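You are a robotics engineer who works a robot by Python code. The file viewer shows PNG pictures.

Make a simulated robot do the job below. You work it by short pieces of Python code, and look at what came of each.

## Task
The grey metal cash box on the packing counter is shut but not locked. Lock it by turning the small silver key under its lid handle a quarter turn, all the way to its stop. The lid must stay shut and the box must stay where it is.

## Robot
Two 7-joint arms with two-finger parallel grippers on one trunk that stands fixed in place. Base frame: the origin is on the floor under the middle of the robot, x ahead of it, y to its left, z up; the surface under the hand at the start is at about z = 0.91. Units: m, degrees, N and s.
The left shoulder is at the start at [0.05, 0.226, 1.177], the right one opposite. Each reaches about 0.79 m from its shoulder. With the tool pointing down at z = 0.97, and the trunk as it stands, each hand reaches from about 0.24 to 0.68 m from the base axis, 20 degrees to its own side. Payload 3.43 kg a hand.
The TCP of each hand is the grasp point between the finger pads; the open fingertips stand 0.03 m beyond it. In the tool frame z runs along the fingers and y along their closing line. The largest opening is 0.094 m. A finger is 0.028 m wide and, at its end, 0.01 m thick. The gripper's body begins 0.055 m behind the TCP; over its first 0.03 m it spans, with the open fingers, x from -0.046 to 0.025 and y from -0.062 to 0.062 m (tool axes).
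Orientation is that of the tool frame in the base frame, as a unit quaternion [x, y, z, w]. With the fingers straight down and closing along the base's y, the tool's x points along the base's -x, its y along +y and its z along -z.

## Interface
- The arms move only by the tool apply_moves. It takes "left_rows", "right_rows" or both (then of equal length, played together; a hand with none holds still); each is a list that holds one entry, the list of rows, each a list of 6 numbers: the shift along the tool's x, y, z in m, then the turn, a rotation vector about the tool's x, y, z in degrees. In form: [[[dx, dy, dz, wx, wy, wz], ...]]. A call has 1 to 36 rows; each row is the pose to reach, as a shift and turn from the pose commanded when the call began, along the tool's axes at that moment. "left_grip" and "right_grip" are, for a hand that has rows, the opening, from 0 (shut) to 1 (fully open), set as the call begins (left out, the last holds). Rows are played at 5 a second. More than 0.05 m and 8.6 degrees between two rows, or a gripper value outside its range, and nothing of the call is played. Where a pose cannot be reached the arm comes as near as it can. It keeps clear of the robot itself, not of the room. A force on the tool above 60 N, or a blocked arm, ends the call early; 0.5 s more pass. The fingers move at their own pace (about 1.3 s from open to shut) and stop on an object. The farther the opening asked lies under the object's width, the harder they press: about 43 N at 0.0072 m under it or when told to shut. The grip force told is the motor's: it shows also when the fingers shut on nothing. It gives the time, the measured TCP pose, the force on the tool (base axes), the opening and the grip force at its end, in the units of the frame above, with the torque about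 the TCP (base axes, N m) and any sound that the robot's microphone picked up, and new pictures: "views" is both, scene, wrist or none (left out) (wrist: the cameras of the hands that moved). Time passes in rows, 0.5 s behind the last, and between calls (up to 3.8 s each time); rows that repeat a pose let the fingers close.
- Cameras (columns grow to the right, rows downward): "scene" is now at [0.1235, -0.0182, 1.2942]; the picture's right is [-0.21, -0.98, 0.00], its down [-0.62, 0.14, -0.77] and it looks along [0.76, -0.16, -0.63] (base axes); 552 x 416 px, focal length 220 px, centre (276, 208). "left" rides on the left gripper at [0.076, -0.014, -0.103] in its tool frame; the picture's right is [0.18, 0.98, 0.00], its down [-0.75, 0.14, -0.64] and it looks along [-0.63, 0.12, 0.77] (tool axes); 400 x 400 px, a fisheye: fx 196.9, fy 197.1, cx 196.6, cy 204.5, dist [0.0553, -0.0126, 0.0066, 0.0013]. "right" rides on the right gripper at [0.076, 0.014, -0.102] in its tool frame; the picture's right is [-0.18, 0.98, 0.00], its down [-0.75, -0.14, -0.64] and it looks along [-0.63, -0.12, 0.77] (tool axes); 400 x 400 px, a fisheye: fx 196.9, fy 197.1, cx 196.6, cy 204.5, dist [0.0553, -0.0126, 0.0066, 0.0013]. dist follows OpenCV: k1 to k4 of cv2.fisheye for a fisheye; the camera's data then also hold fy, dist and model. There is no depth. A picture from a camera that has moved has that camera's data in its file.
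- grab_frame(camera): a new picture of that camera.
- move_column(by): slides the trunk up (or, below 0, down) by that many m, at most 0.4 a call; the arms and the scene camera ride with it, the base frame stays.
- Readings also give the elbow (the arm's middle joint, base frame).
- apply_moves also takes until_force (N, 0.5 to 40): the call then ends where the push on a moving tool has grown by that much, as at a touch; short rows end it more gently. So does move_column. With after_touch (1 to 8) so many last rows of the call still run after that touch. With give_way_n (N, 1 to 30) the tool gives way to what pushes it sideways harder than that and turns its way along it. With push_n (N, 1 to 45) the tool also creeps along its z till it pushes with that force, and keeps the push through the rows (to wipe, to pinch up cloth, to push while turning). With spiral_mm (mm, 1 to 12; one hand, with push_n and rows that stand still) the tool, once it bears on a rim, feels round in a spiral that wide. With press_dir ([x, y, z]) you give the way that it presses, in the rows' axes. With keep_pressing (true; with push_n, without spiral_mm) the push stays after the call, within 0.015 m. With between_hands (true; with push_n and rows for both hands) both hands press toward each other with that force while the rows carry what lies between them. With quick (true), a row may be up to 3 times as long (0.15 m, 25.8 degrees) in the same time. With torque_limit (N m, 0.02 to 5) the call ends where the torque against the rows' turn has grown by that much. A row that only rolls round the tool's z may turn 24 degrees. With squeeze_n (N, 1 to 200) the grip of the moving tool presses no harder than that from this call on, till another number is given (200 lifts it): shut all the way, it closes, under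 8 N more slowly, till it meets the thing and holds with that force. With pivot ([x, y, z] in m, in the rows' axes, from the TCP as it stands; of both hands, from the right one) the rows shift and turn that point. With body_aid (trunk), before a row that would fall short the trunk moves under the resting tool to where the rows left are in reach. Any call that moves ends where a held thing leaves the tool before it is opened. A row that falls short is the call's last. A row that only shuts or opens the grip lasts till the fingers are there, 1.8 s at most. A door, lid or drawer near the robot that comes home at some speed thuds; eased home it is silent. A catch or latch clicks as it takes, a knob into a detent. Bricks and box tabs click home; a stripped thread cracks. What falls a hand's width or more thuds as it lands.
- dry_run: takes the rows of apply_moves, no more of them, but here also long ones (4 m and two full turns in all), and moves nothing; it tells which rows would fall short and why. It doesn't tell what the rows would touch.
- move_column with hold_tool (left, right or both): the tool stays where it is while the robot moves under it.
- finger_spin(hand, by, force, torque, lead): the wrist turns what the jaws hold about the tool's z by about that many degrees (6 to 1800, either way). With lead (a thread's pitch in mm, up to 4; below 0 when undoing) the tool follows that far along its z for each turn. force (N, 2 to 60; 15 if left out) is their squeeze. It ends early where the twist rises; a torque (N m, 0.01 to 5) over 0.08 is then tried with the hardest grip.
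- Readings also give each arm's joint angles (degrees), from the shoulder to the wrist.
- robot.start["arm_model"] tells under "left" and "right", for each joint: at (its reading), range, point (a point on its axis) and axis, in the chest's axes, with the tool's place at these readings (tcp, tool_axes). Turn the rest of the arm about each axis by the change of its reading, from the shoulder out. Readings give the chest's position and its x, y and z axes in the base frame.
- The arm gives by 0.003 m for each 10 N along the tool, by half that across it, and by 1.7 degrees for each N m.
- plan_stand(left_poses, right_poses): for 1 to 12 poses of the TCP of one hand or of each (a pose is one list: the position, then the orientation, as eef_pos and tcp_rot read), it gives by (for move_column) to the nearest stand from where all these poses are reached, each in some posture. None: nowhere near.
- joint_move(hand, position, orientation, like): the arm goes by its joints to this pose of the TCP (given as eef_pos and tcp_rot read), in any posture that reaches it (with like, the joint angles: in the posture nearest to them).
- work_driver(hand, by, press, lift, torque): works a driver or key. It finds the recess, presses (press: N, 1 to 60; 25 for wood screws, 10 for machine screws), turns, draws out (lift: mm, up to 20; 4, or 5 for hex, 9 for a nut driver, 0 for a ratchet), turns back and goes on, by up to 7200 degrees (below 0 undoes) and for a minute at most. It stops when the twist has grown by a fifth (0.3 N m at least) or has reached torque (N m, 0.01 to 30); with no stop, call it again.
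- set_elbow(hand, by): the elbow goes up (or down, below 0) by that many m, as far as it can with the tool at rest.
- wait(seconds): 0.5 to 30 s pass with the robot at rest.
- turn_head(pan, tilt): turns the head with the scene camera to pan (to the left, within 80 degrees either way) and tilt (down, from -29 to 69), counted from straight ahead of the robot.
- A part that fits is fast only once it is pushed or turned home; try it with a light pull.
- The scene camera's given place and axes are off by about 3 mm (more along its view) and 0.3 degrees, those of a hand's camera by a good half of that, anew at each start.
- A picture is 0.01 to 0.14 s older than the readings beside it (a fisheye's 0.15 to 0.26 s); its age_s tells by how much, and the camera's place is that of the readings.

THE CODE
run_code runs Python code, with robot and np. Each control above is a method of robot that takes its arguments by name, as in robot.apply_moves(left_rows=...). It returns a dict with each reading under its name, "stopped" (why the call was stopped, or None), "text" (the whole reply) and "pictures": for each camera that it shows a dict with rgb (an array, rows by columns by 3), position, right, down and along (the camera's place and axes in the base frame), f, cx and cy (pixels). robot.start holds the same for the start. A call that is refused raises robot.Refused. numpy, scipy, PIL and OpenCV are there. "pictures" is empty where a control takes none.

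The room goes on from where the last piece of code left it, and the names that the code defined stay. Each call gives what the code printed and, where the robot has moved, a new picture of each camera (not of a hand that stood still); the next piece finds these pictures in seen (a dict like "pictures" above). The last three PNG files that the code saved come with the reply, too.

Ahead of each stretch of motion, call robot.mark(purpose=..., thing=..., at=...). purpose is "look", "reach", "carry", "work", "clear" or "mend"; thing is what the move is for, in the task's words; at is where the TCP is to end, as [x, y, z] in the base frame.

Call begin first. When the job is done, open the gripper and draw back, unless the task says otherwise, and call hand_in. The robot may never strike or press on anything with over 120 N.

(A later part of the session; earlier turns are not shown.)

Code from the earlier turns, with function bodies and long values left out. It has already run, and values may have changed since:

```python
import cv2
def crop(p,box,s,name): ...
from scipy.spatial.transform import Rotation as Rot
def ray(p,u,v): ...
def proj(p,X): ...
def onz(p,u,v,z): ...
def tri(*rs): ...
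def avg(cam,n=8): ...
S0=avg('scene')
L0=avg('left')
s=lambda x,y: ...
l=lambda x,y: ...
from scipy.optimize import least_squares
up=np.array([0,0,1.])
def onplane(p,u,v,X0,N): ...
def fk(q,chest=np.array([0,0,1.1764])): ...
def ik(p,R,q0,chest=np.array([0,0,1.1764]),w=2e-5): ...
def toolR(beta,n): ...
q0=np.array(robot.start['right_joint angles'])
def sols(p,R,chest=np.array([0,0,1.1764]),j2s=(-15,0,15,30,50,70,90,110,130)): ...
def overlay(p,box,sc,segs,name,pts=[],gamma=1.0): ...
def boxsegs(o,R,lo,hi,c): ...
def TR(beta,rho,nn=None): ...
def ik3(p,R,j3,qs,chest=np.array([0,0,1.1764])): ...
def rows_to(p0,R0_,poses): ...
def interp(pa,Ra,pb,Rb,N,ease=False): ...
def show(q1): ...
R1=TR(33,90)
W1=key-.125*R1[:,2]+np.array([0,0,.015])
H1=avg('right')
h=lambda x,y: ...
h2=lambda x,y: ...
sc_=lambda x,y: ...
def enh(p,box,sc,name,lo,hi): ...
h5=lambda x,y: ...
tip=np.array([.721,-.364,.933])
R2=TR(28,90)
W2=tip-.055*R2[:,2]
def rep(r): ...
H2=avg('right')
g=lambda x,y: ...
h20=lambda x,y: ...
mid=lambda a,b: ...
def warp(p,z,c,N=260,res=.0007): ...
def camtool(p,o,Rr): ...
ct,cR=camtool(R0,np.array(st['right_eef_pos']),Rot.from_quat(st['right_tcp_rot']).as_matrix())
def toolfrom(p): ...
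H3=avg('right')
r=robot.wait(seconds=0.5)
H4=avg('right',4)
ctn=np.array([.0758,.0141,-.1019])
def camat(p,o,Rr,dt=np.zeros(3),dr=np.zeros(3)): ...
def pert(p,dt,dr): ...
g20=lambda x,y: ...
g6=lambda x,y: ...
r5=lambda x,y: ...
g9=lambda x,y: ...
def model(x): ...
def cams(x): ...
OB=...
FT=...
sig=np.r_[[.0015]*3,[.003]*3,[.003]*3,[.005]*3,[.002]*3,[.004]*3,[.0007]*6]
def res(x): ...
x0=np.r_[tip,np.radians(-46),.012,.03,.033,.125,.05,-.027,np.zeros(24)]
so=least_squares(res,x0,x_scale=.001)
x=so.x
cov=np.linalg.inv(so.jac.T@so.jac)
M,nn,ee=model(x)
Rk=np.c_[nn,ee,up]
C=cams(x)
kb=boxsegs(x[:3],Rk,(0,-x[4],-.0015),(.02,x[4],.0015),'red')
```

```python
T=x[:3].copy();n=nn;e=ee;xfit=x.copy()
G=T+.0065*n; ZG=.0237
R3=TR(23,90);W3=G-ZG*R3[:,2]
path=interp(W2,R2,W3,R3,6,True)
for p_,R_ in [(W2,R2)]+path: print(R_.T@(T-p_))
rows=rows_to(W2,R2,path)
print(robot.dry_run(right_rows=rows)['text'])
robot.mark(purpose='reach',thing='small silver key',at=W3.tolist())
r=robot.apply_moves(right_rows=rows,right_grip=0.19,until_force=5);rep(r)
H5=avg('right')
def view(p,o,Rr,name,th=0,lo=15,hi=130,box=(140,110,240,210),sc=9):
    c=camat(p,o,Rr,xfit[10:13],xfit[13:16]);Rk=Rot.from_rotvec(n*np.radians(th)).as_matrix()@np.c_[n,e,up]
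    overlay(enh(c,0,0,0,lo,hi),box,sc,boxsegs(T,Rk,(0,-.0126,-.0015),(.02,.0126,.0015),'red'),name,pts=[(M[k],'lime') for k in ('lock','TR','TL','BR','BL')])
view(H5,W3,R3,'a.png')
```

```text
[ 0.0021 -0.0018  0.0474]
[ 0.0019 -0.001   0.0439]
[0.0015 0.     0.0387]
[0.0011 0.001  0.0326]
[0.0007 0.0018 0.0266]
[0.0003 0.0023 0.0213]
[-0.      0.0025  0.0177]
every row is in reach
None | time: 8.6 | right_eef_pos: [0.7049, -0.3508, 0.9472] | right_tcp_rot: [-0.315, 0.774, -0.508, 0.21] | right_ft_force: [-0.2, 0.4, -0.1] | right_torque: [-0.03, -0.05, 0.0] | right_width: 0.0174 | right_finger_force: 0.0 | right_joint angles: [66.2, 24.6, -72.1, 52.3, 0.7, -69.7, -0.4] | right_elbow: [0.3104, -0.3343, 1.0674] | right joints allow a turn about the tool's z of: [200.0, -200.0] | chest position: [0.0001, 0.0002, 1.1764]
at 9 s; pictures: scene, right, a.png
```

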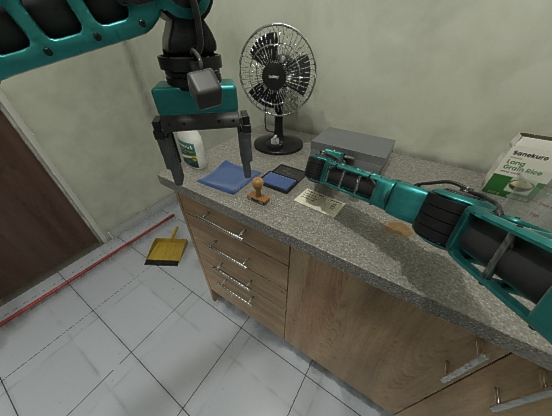

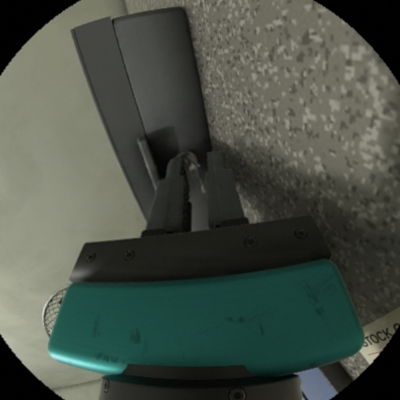

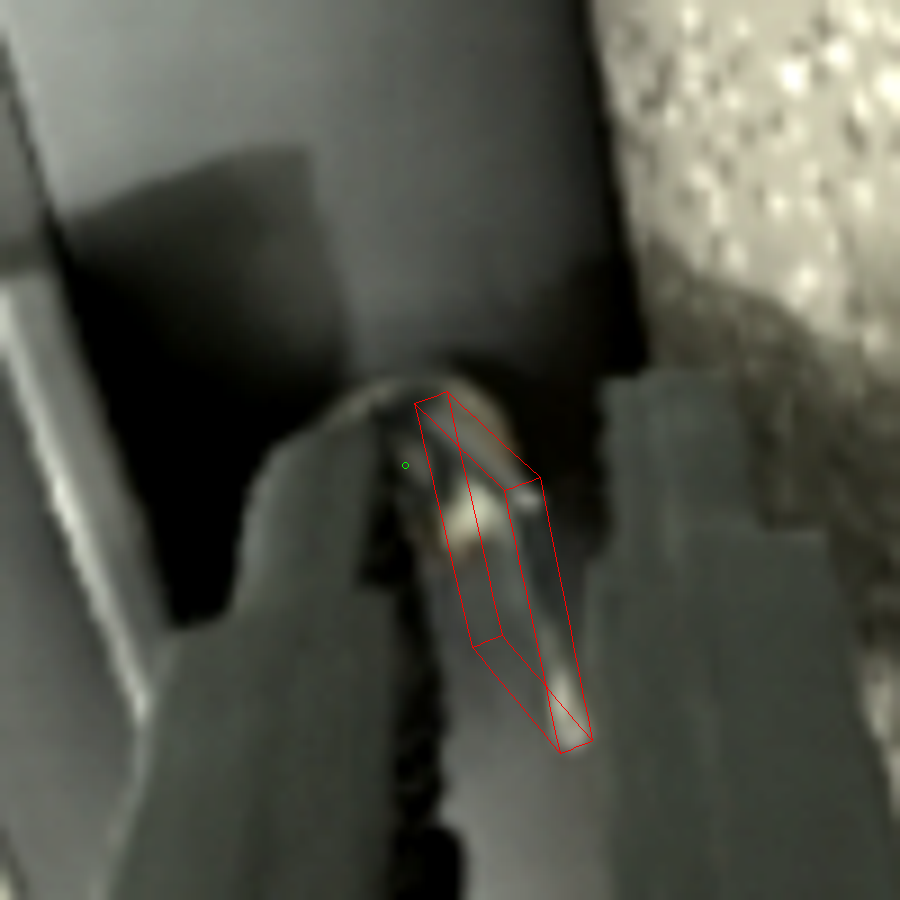

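```python
r=robot.apply_moves(right_rows=[[[0,0,0,0,0,0]]],right_grip=0.0,squeeze_n=16);rep(r)
H6=avg('right');view(H6,W3,R3,'a.png')
```

```text
None | time: 9.7 | right_eef_pos: [0.7038, -0.3499, 0.9483] | right_tcp_rot: [-0.315, 0.768, -0.515, 0.211] | right_ft_force: [0.9, 0.0, 0.9] | right_mean force: [-0.14, 0.03, 0.68] | right_torque: [-0.47, -0.23, -0.06] | right_width: 0.0086 | right_finger_force: 29.4 | right_joint angles: [66.0, 24.7, -72.4, 52.6, -0.3, -69.9, 0.2] | right_elbow: [0.3125, -0.333, 1.0673] | right joints allow a turn about the tool's z of: [200.0, -200.0] | chest position: [-0.0001, 0.0003, 1.1764]
at 10 s; pictures: scene, right, a.png
```

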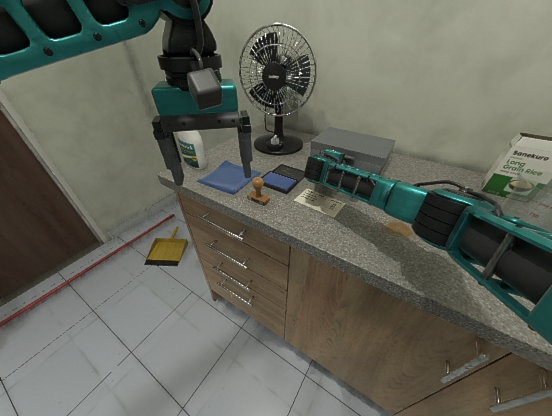

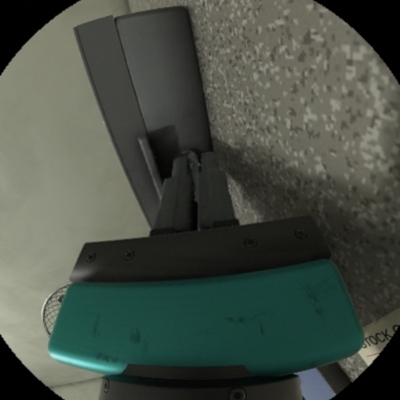

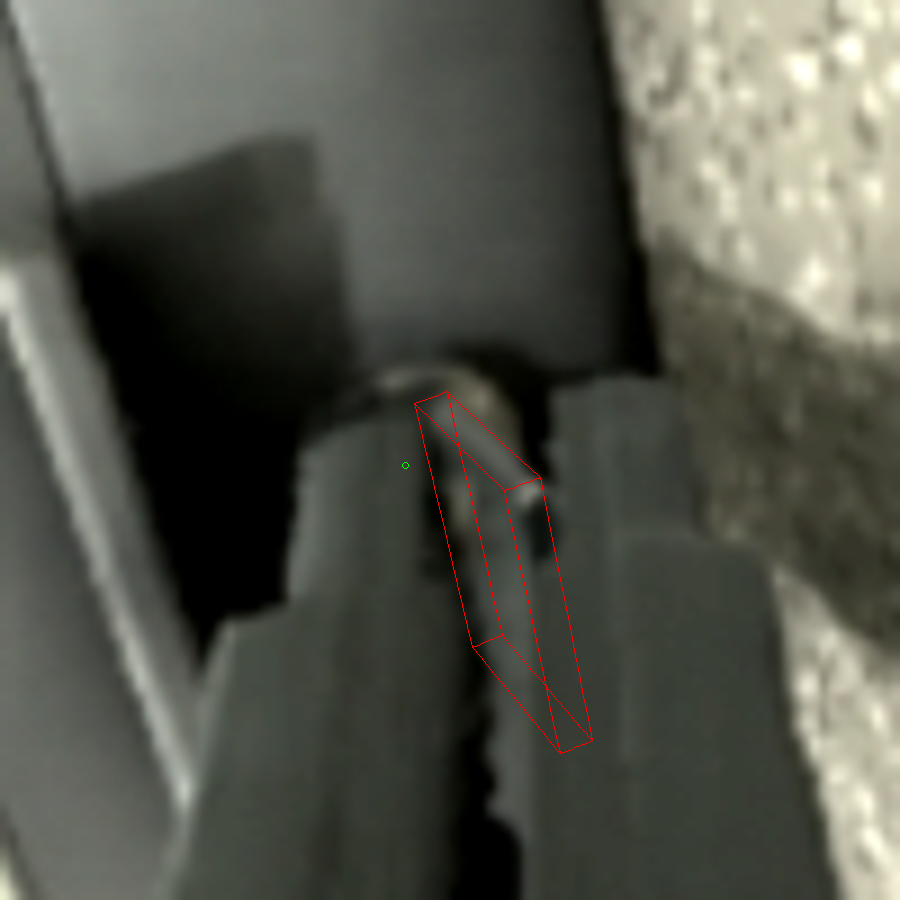

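```python
def keypose(th,beta,dG=np.zeros(3)):
    z=toolR(beta,n)[:,2]; Q=Rot.from_rotvec(n*np.radians(th)).as_matrix()
    w=Q@(-e); y=np.cross(z,w);y/=np.linalg.norm(y);xx=np.cross(y,z)
    R=np.c_[xx,y,z];return G+dG-ZG*z,R
print(np.abs(keypose(0,23)[1]-R3).max())
def ft(r):
    F=np.array(r.get('right_mean force',r['right_ft_force']));Tq=np.array(r['right_torque']);Rk=np.c_[n,e,up]
    print('F n,e,z',(Rk.T@F).round(1),'T@G',(Rk.T@(Tq+np.cross(np.array(r['right_eef_pos'])-G,F))).round(2))
    Rr=Rot.from_quat(r['right_tcp_rot']).as_matrix();y=Rr[:,1];print('theta',np.degrees(np.arctan2(y@e,-y@up)).round(1))
ft(r)
path=[keypose(-t,23+t*.1) for t in (1,2.5,4,6,8,10)]
robot.mark(purpose='work',thing='small silver key',at=path[-1][0].tolist())
r=robot.apply_moves(right_rows=rows_to(W3,R3,path),torque_limit=0.45);rep(r);ft(r)
H7=avg('right');view(H7,*toolfrom(H7),'a.png',th=-10)
```

```text
2.04393136516421e-16
F n,e,z [-0.1 -0.1  0.7] T@G [-0.17 -0.48 -0.06]
theta 0.0
None | time: 11.8 | right_eef_pos: [0.7048, -0.3481, 0.9486] | right_tcp_rot: [-0.379, 0.743, -0.524, 0.169] | right_ft_force: [-3.0, 1.5, 0.5] | right_torque: [-0.31, -0.34, -0.04] | right_width: 0.0084 | right_finger_force: 27.7 | right_joint angles: [66.9, 25.2, -74.1, 53.0, 1.8, -69.8, -8.9] | right_elbow: [0.312, -0.3365, 1.0702] | right joints allow a turn about the tool's z of: [210.0, -180.0] | chest position: [-0.0003, 0.0004, 1.1764]
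F n,e,z [-3.2 -1.1  0.5] T@G [ 0.04 -0.48 -0.01]
theta -10.0
at 12 s; pictures: scene, right, a.png
```

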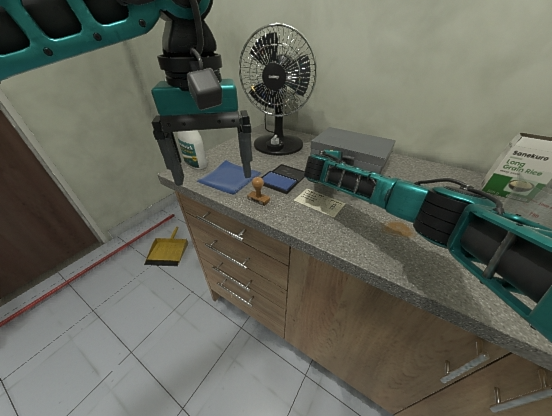

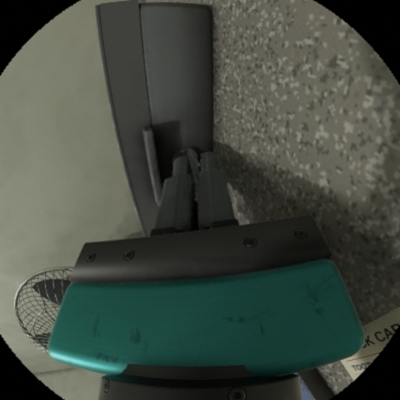

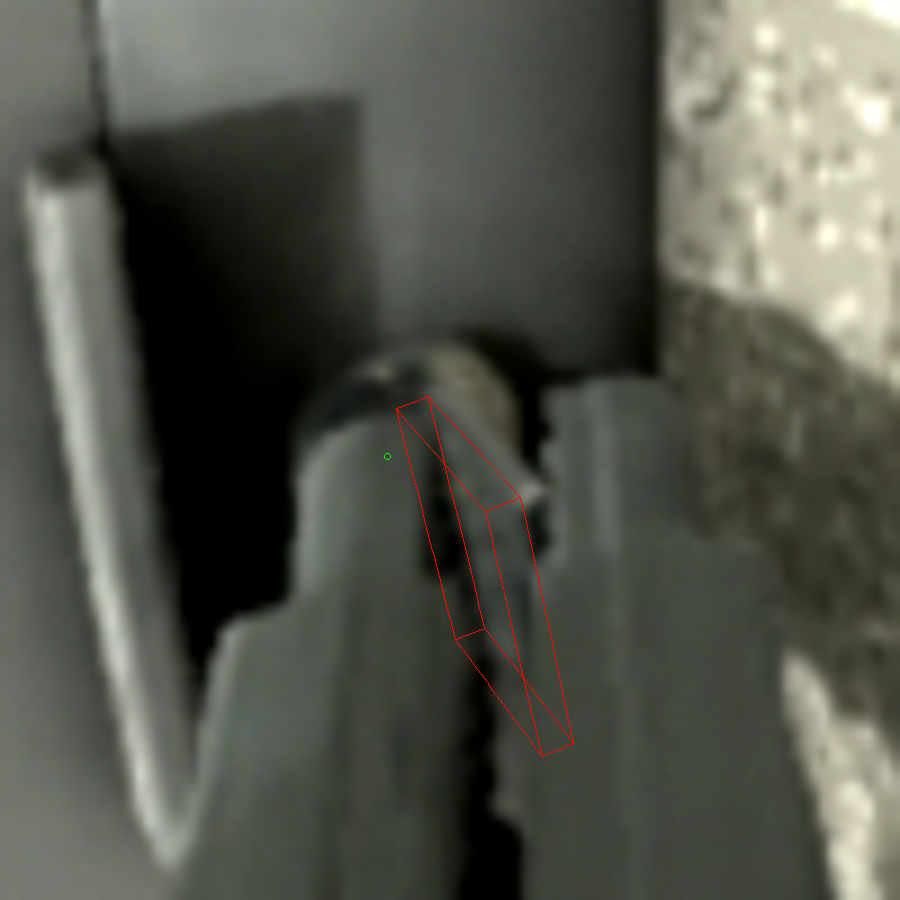

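```python
def boxshift():
    Sx=avg('scene',4);out=[]
    for (a,b,c,d) in ((318,121,345,137),(380,134,402,156)):
        A=S0['rgb'].mean(2).astype(np.float32);B=Sx['rgb'].mean(2).astype(np.float32)
        Wm=np.array([[1,0,a],[0,1,b]],np.float32)
        try:
            cc,Wm=cv2.findTransformECC(A[b:d,a:c],B,Wm,cv2.MOTION_TRANSLATION,(3,50,1e-5),None,1);out.append((round(cc,3),(Wm[:,2]-[a,b]).round(2)))
        except Exception as ex: out.append('fail')
    print('box shift px',out);return Sx
boxshift()
cur=path[-1];dG=-.0007*n
path=[keypose(-t,24+min(2,(t-10)*.08),dG*min(1,(t-10)/10)) for t in (12,15,20,25,30,35,40,45)]
robot.mark(purpose='work',thing='small silver key',at=path[-1][0].tolist())
r=robot.apply_moves(right_rows=rows_to(*cur,path),right_grip=0.0,squeeze_n=8,torque_limit=0.35);rep(r);ft(r)
boxshift()
H8=avg('right');view(H8,*path[-1],'a.png',th=-45)
```

```text
box shift px [(0.99, array([-0.16,  0.17])), (0.992, array([-0.08,  0.08]))]
None | time: 13.7 | right_eef_pos: [0.7031, -0.3469, 0.95] | right_tcp_rot: [-0.583, 0.612, -0.534, 0.016] | right_ft_force: [-3.6, 3.8, 2.1] | right_torque: [-0.23, -0.21, 0.09] | right_width: 0.007 | right_finger_force: 21.7 | right_joint angles: [71.3, 26.2, -82.8, 53.5, 10.4, -69.3, -39.3] | right_elbow: [0.317, -0.342, 1.0905] | right joints allow a turn about the tool's z of: [240.0, -150.0] | chest position: [-0.0007, 0.0005, 1.178]
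F n,e,z [-5.2  0.1  2.1] T@G [-0.01 -0.32  0.09]
theta -45.0
box shift px [(0.992, array([0.02, 0.01])), (0.99, array([0.05, 0.11]))]
at 14 s; pictures: scene, right, a.png
```

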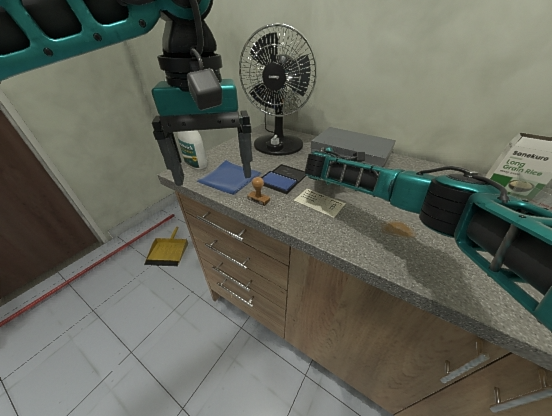

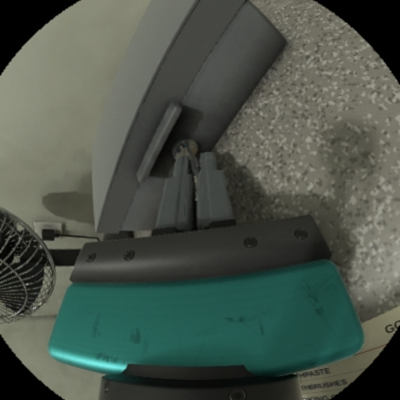

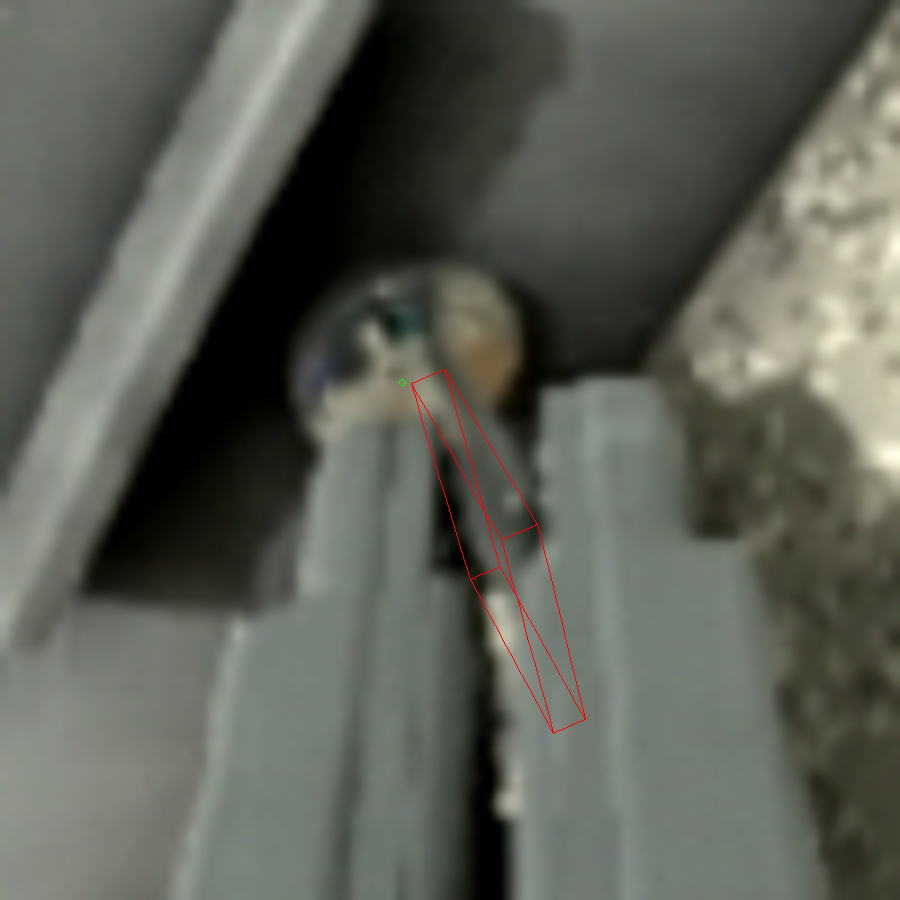

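```python
cur=path[-1];dG2=-.002*n+.0003*up
ths=[48,53,58,63,68,73,77,81,84,86,88,89.5,91,92.5,94,95.5,97,98.5,100]
path=[keypose(-t,26,dG+(dG2-dG)*min(1,(t-45)/15)) for t in ths]
robot.mark(purpose='work',thing='small silver key',at=path[-1][0].tolist())
r=robot.apply_moves(right_rows=rows_to(*cur,path),torque_limit=0.25);rep(r);ft(r)
boxshift()
H9=avg('right');view(H9,*toolfrom(H9),'a.png',th=-90)
```

```text
stopped in row 15 (right hand): the torque grew by the amount asked; the commanded pose is now the measured one | time: 17.1 | right_eef_pos: [0.7036, -0.3493, 0.9484] | right_tcp_rot: [0.788, -0.316, 0.485, 0.209] | right_ft_force: [0.1, 0.4, 0.3] | right_torque: [0.21, -0.07, -0.1] | right_width: 0.0034 | right_finger_force: 6.5 | right_joint angles: [76.0, 26.4, -92.8, 53.2, 18.0, -68.5, -85.2] | right_elbow: [0.3211, -0.344, 1.1078] | right joints allow a turn about the tool's z of: [290.0, -100.0] | chest position: [-0.0003, -0.0004, 1.1767] | stopped in row 15 (right hand): the torque grew by the amount asked; the commanded pose is now the measured one
F n,e,z [-0.2  0.4  0.3] T@G [ 0.19  0.1  -0.11]
theta -91.3
box shift px [(0.745, array([-5.72, -1.9 ])), (0.989, array([ 0.2, -0.2]))]
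at 17 s; pictures: scene, right, a.png
```

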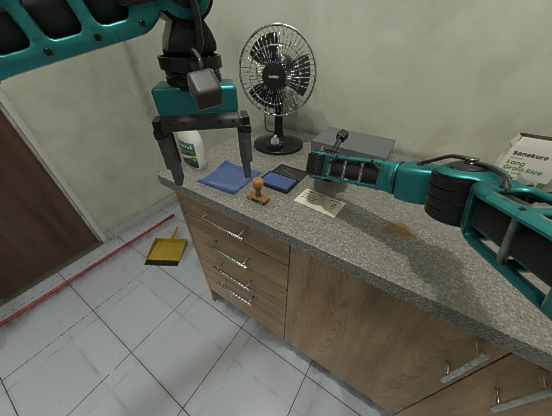

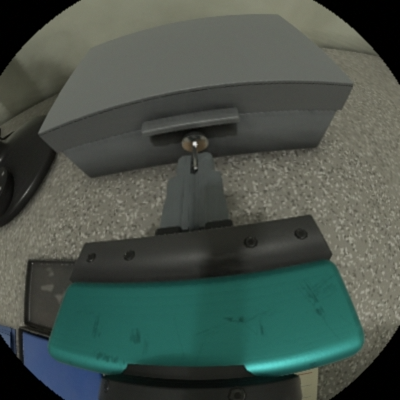

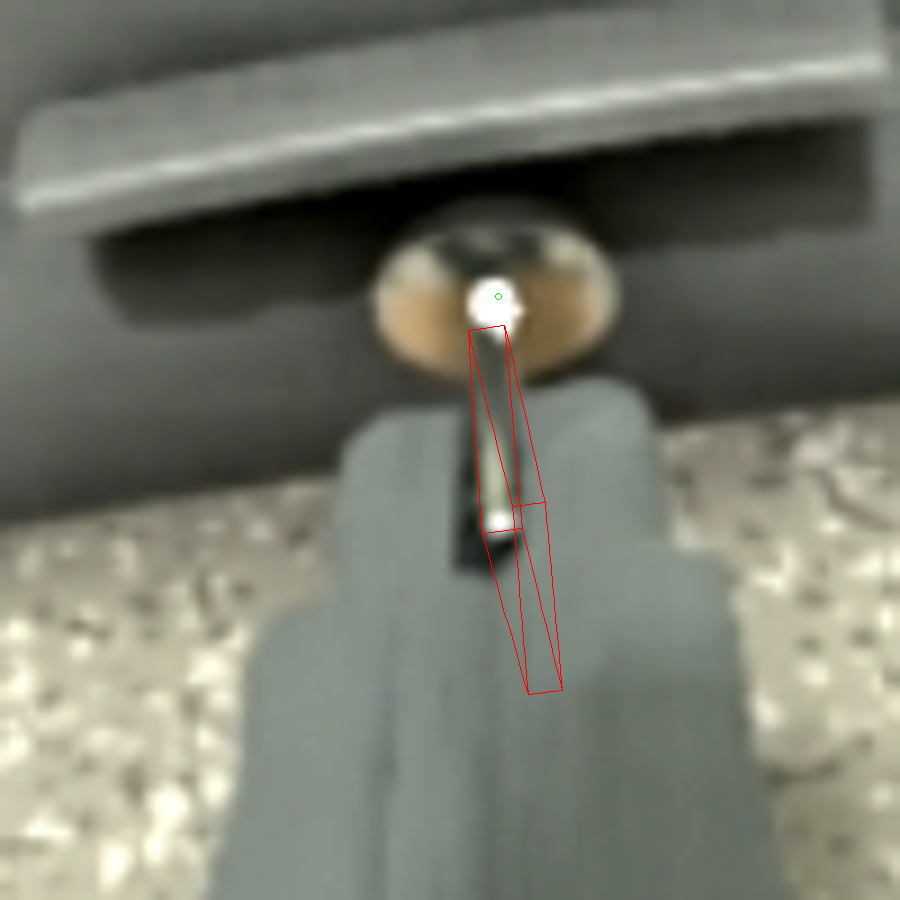

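```python
pc=np.array(r['right_eef_pos']);Rc=Rot.from_quat(r['right_tcp_rot']).as_matrix()
end=pc-.11*Rc[:,2]+.015*up
robot.mark(purpose='clear',thing='small silver key',at=end.tolist())
r=robot.apply_moves(right_rows=[[[0,0,0,0,0,0]]],right_grip=0.25);rep(r)
assert r['right_width']>.015
path=[(pc-d*Rc[:,2]+u_*up,Rc) for d,u_ in ((.006,0),(.02,0),(.042,.002),(.068,.007),(.092,.012),(.11,.015))]
r=robot.apply_moves(right_rows=rows_to(pc,Rc,path),right_grip=1.0,squeeze_n=200);rep(r)
SE=boxshift();HE=avg('right');LE=avg('left')
u,v=proj(HE,T).astype(int)
view(HE,end,Rc,'a.png',th=-90,box=(u-35,v-40,u+35,v+30),sc=12,hi=170)
view(HE,end,Rc,'b.png',th=-90,box=(60,0,340,200),sc=4,hi=220,lo=0)
overlay(enh(HE,0,0,0,15,170),(u-35,v-40,u+35,v+30),12,[],'c.png')
```

```text
None | time: 17.6 | right_eef_pos: [0.7036, -0.3494, 0.9483] | right_tcp_rot: [0.788, -0.313, 0.486, 0.212] | right_ft_force: [0.6, -0.9, 0.0] | right_mean force: [0.09, 0.35, 0.18] | right_torque: [0.01, -0.01, 0.02] | right_width: 0.0234 | right_finger_force: 0.0 | right_joint angles: [76.0, 26.2, -93.0, 53.0, 17.8, -68.7, -85.3] | right_elbow: [0.3224, -0.343, 1.1096] | right joints allow a turn about the tool's z of: [290.0, -100.0] | chest position: [-0.0003, -0.0005, 1.1767]
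None | time: 19.3 | right_eef_pos: [0.6337, -0.2779, 1.0124] | right_tcp_rot: [0.788, -0.314, 0.486, 0.211] | right_ft_force: [0.7, 0.5, -0.1] | right_torque: [0.03, 0.0, 0.01] | right_width: 0.0941 | right_finger_force: 0.0 | right_joint angles: [80.5, 32.3, -90.7, 82.5, 19.3, -92.3, -83.1] | right_elbow: [0.3145, -0.3731, 1.1338] | right joints allow a turn about the tool's z of: [310.0, -110.0] | chest position: [-0.0002, -0.0006, 1.1767]
box shift px ['fail', (0.505, array([-3.47,  4.  ]))]
at 19 s; pictures: scene, right, a.png, b.png, c.png
```

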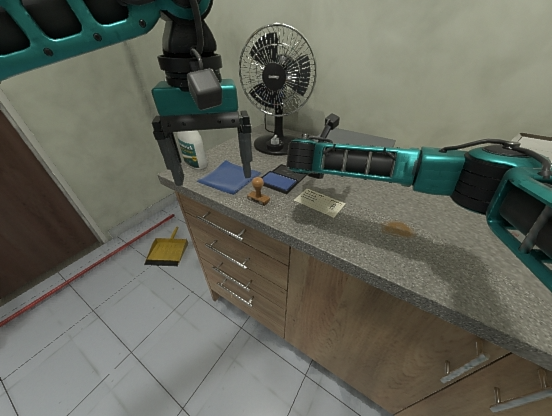

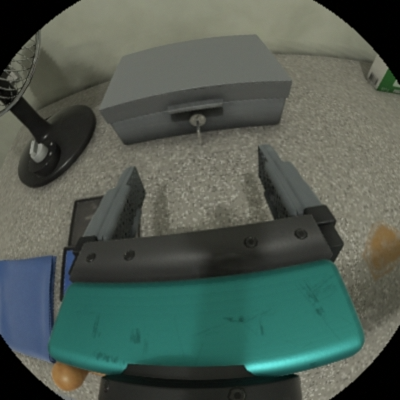

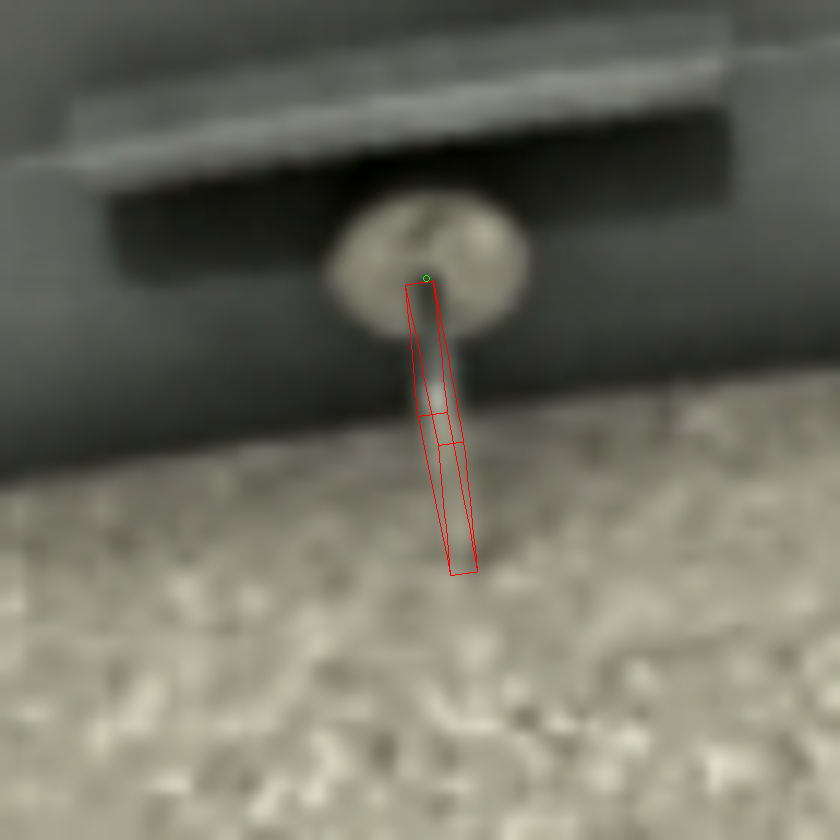

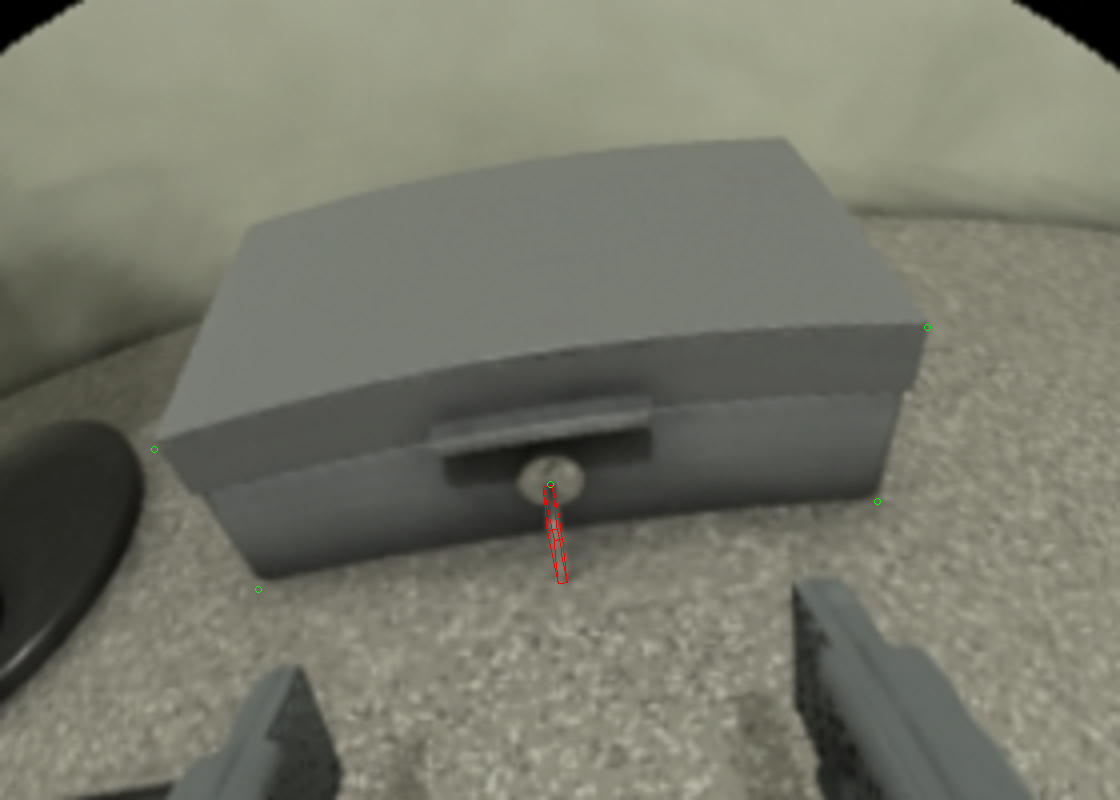

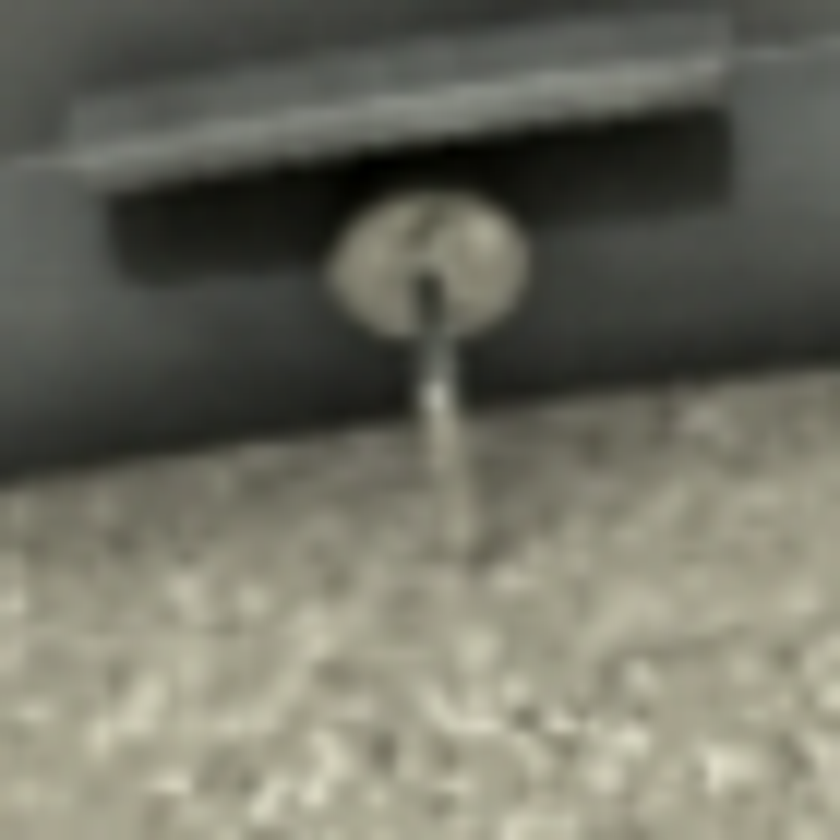

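Request:
hand_in()

```text
Handed in.
```

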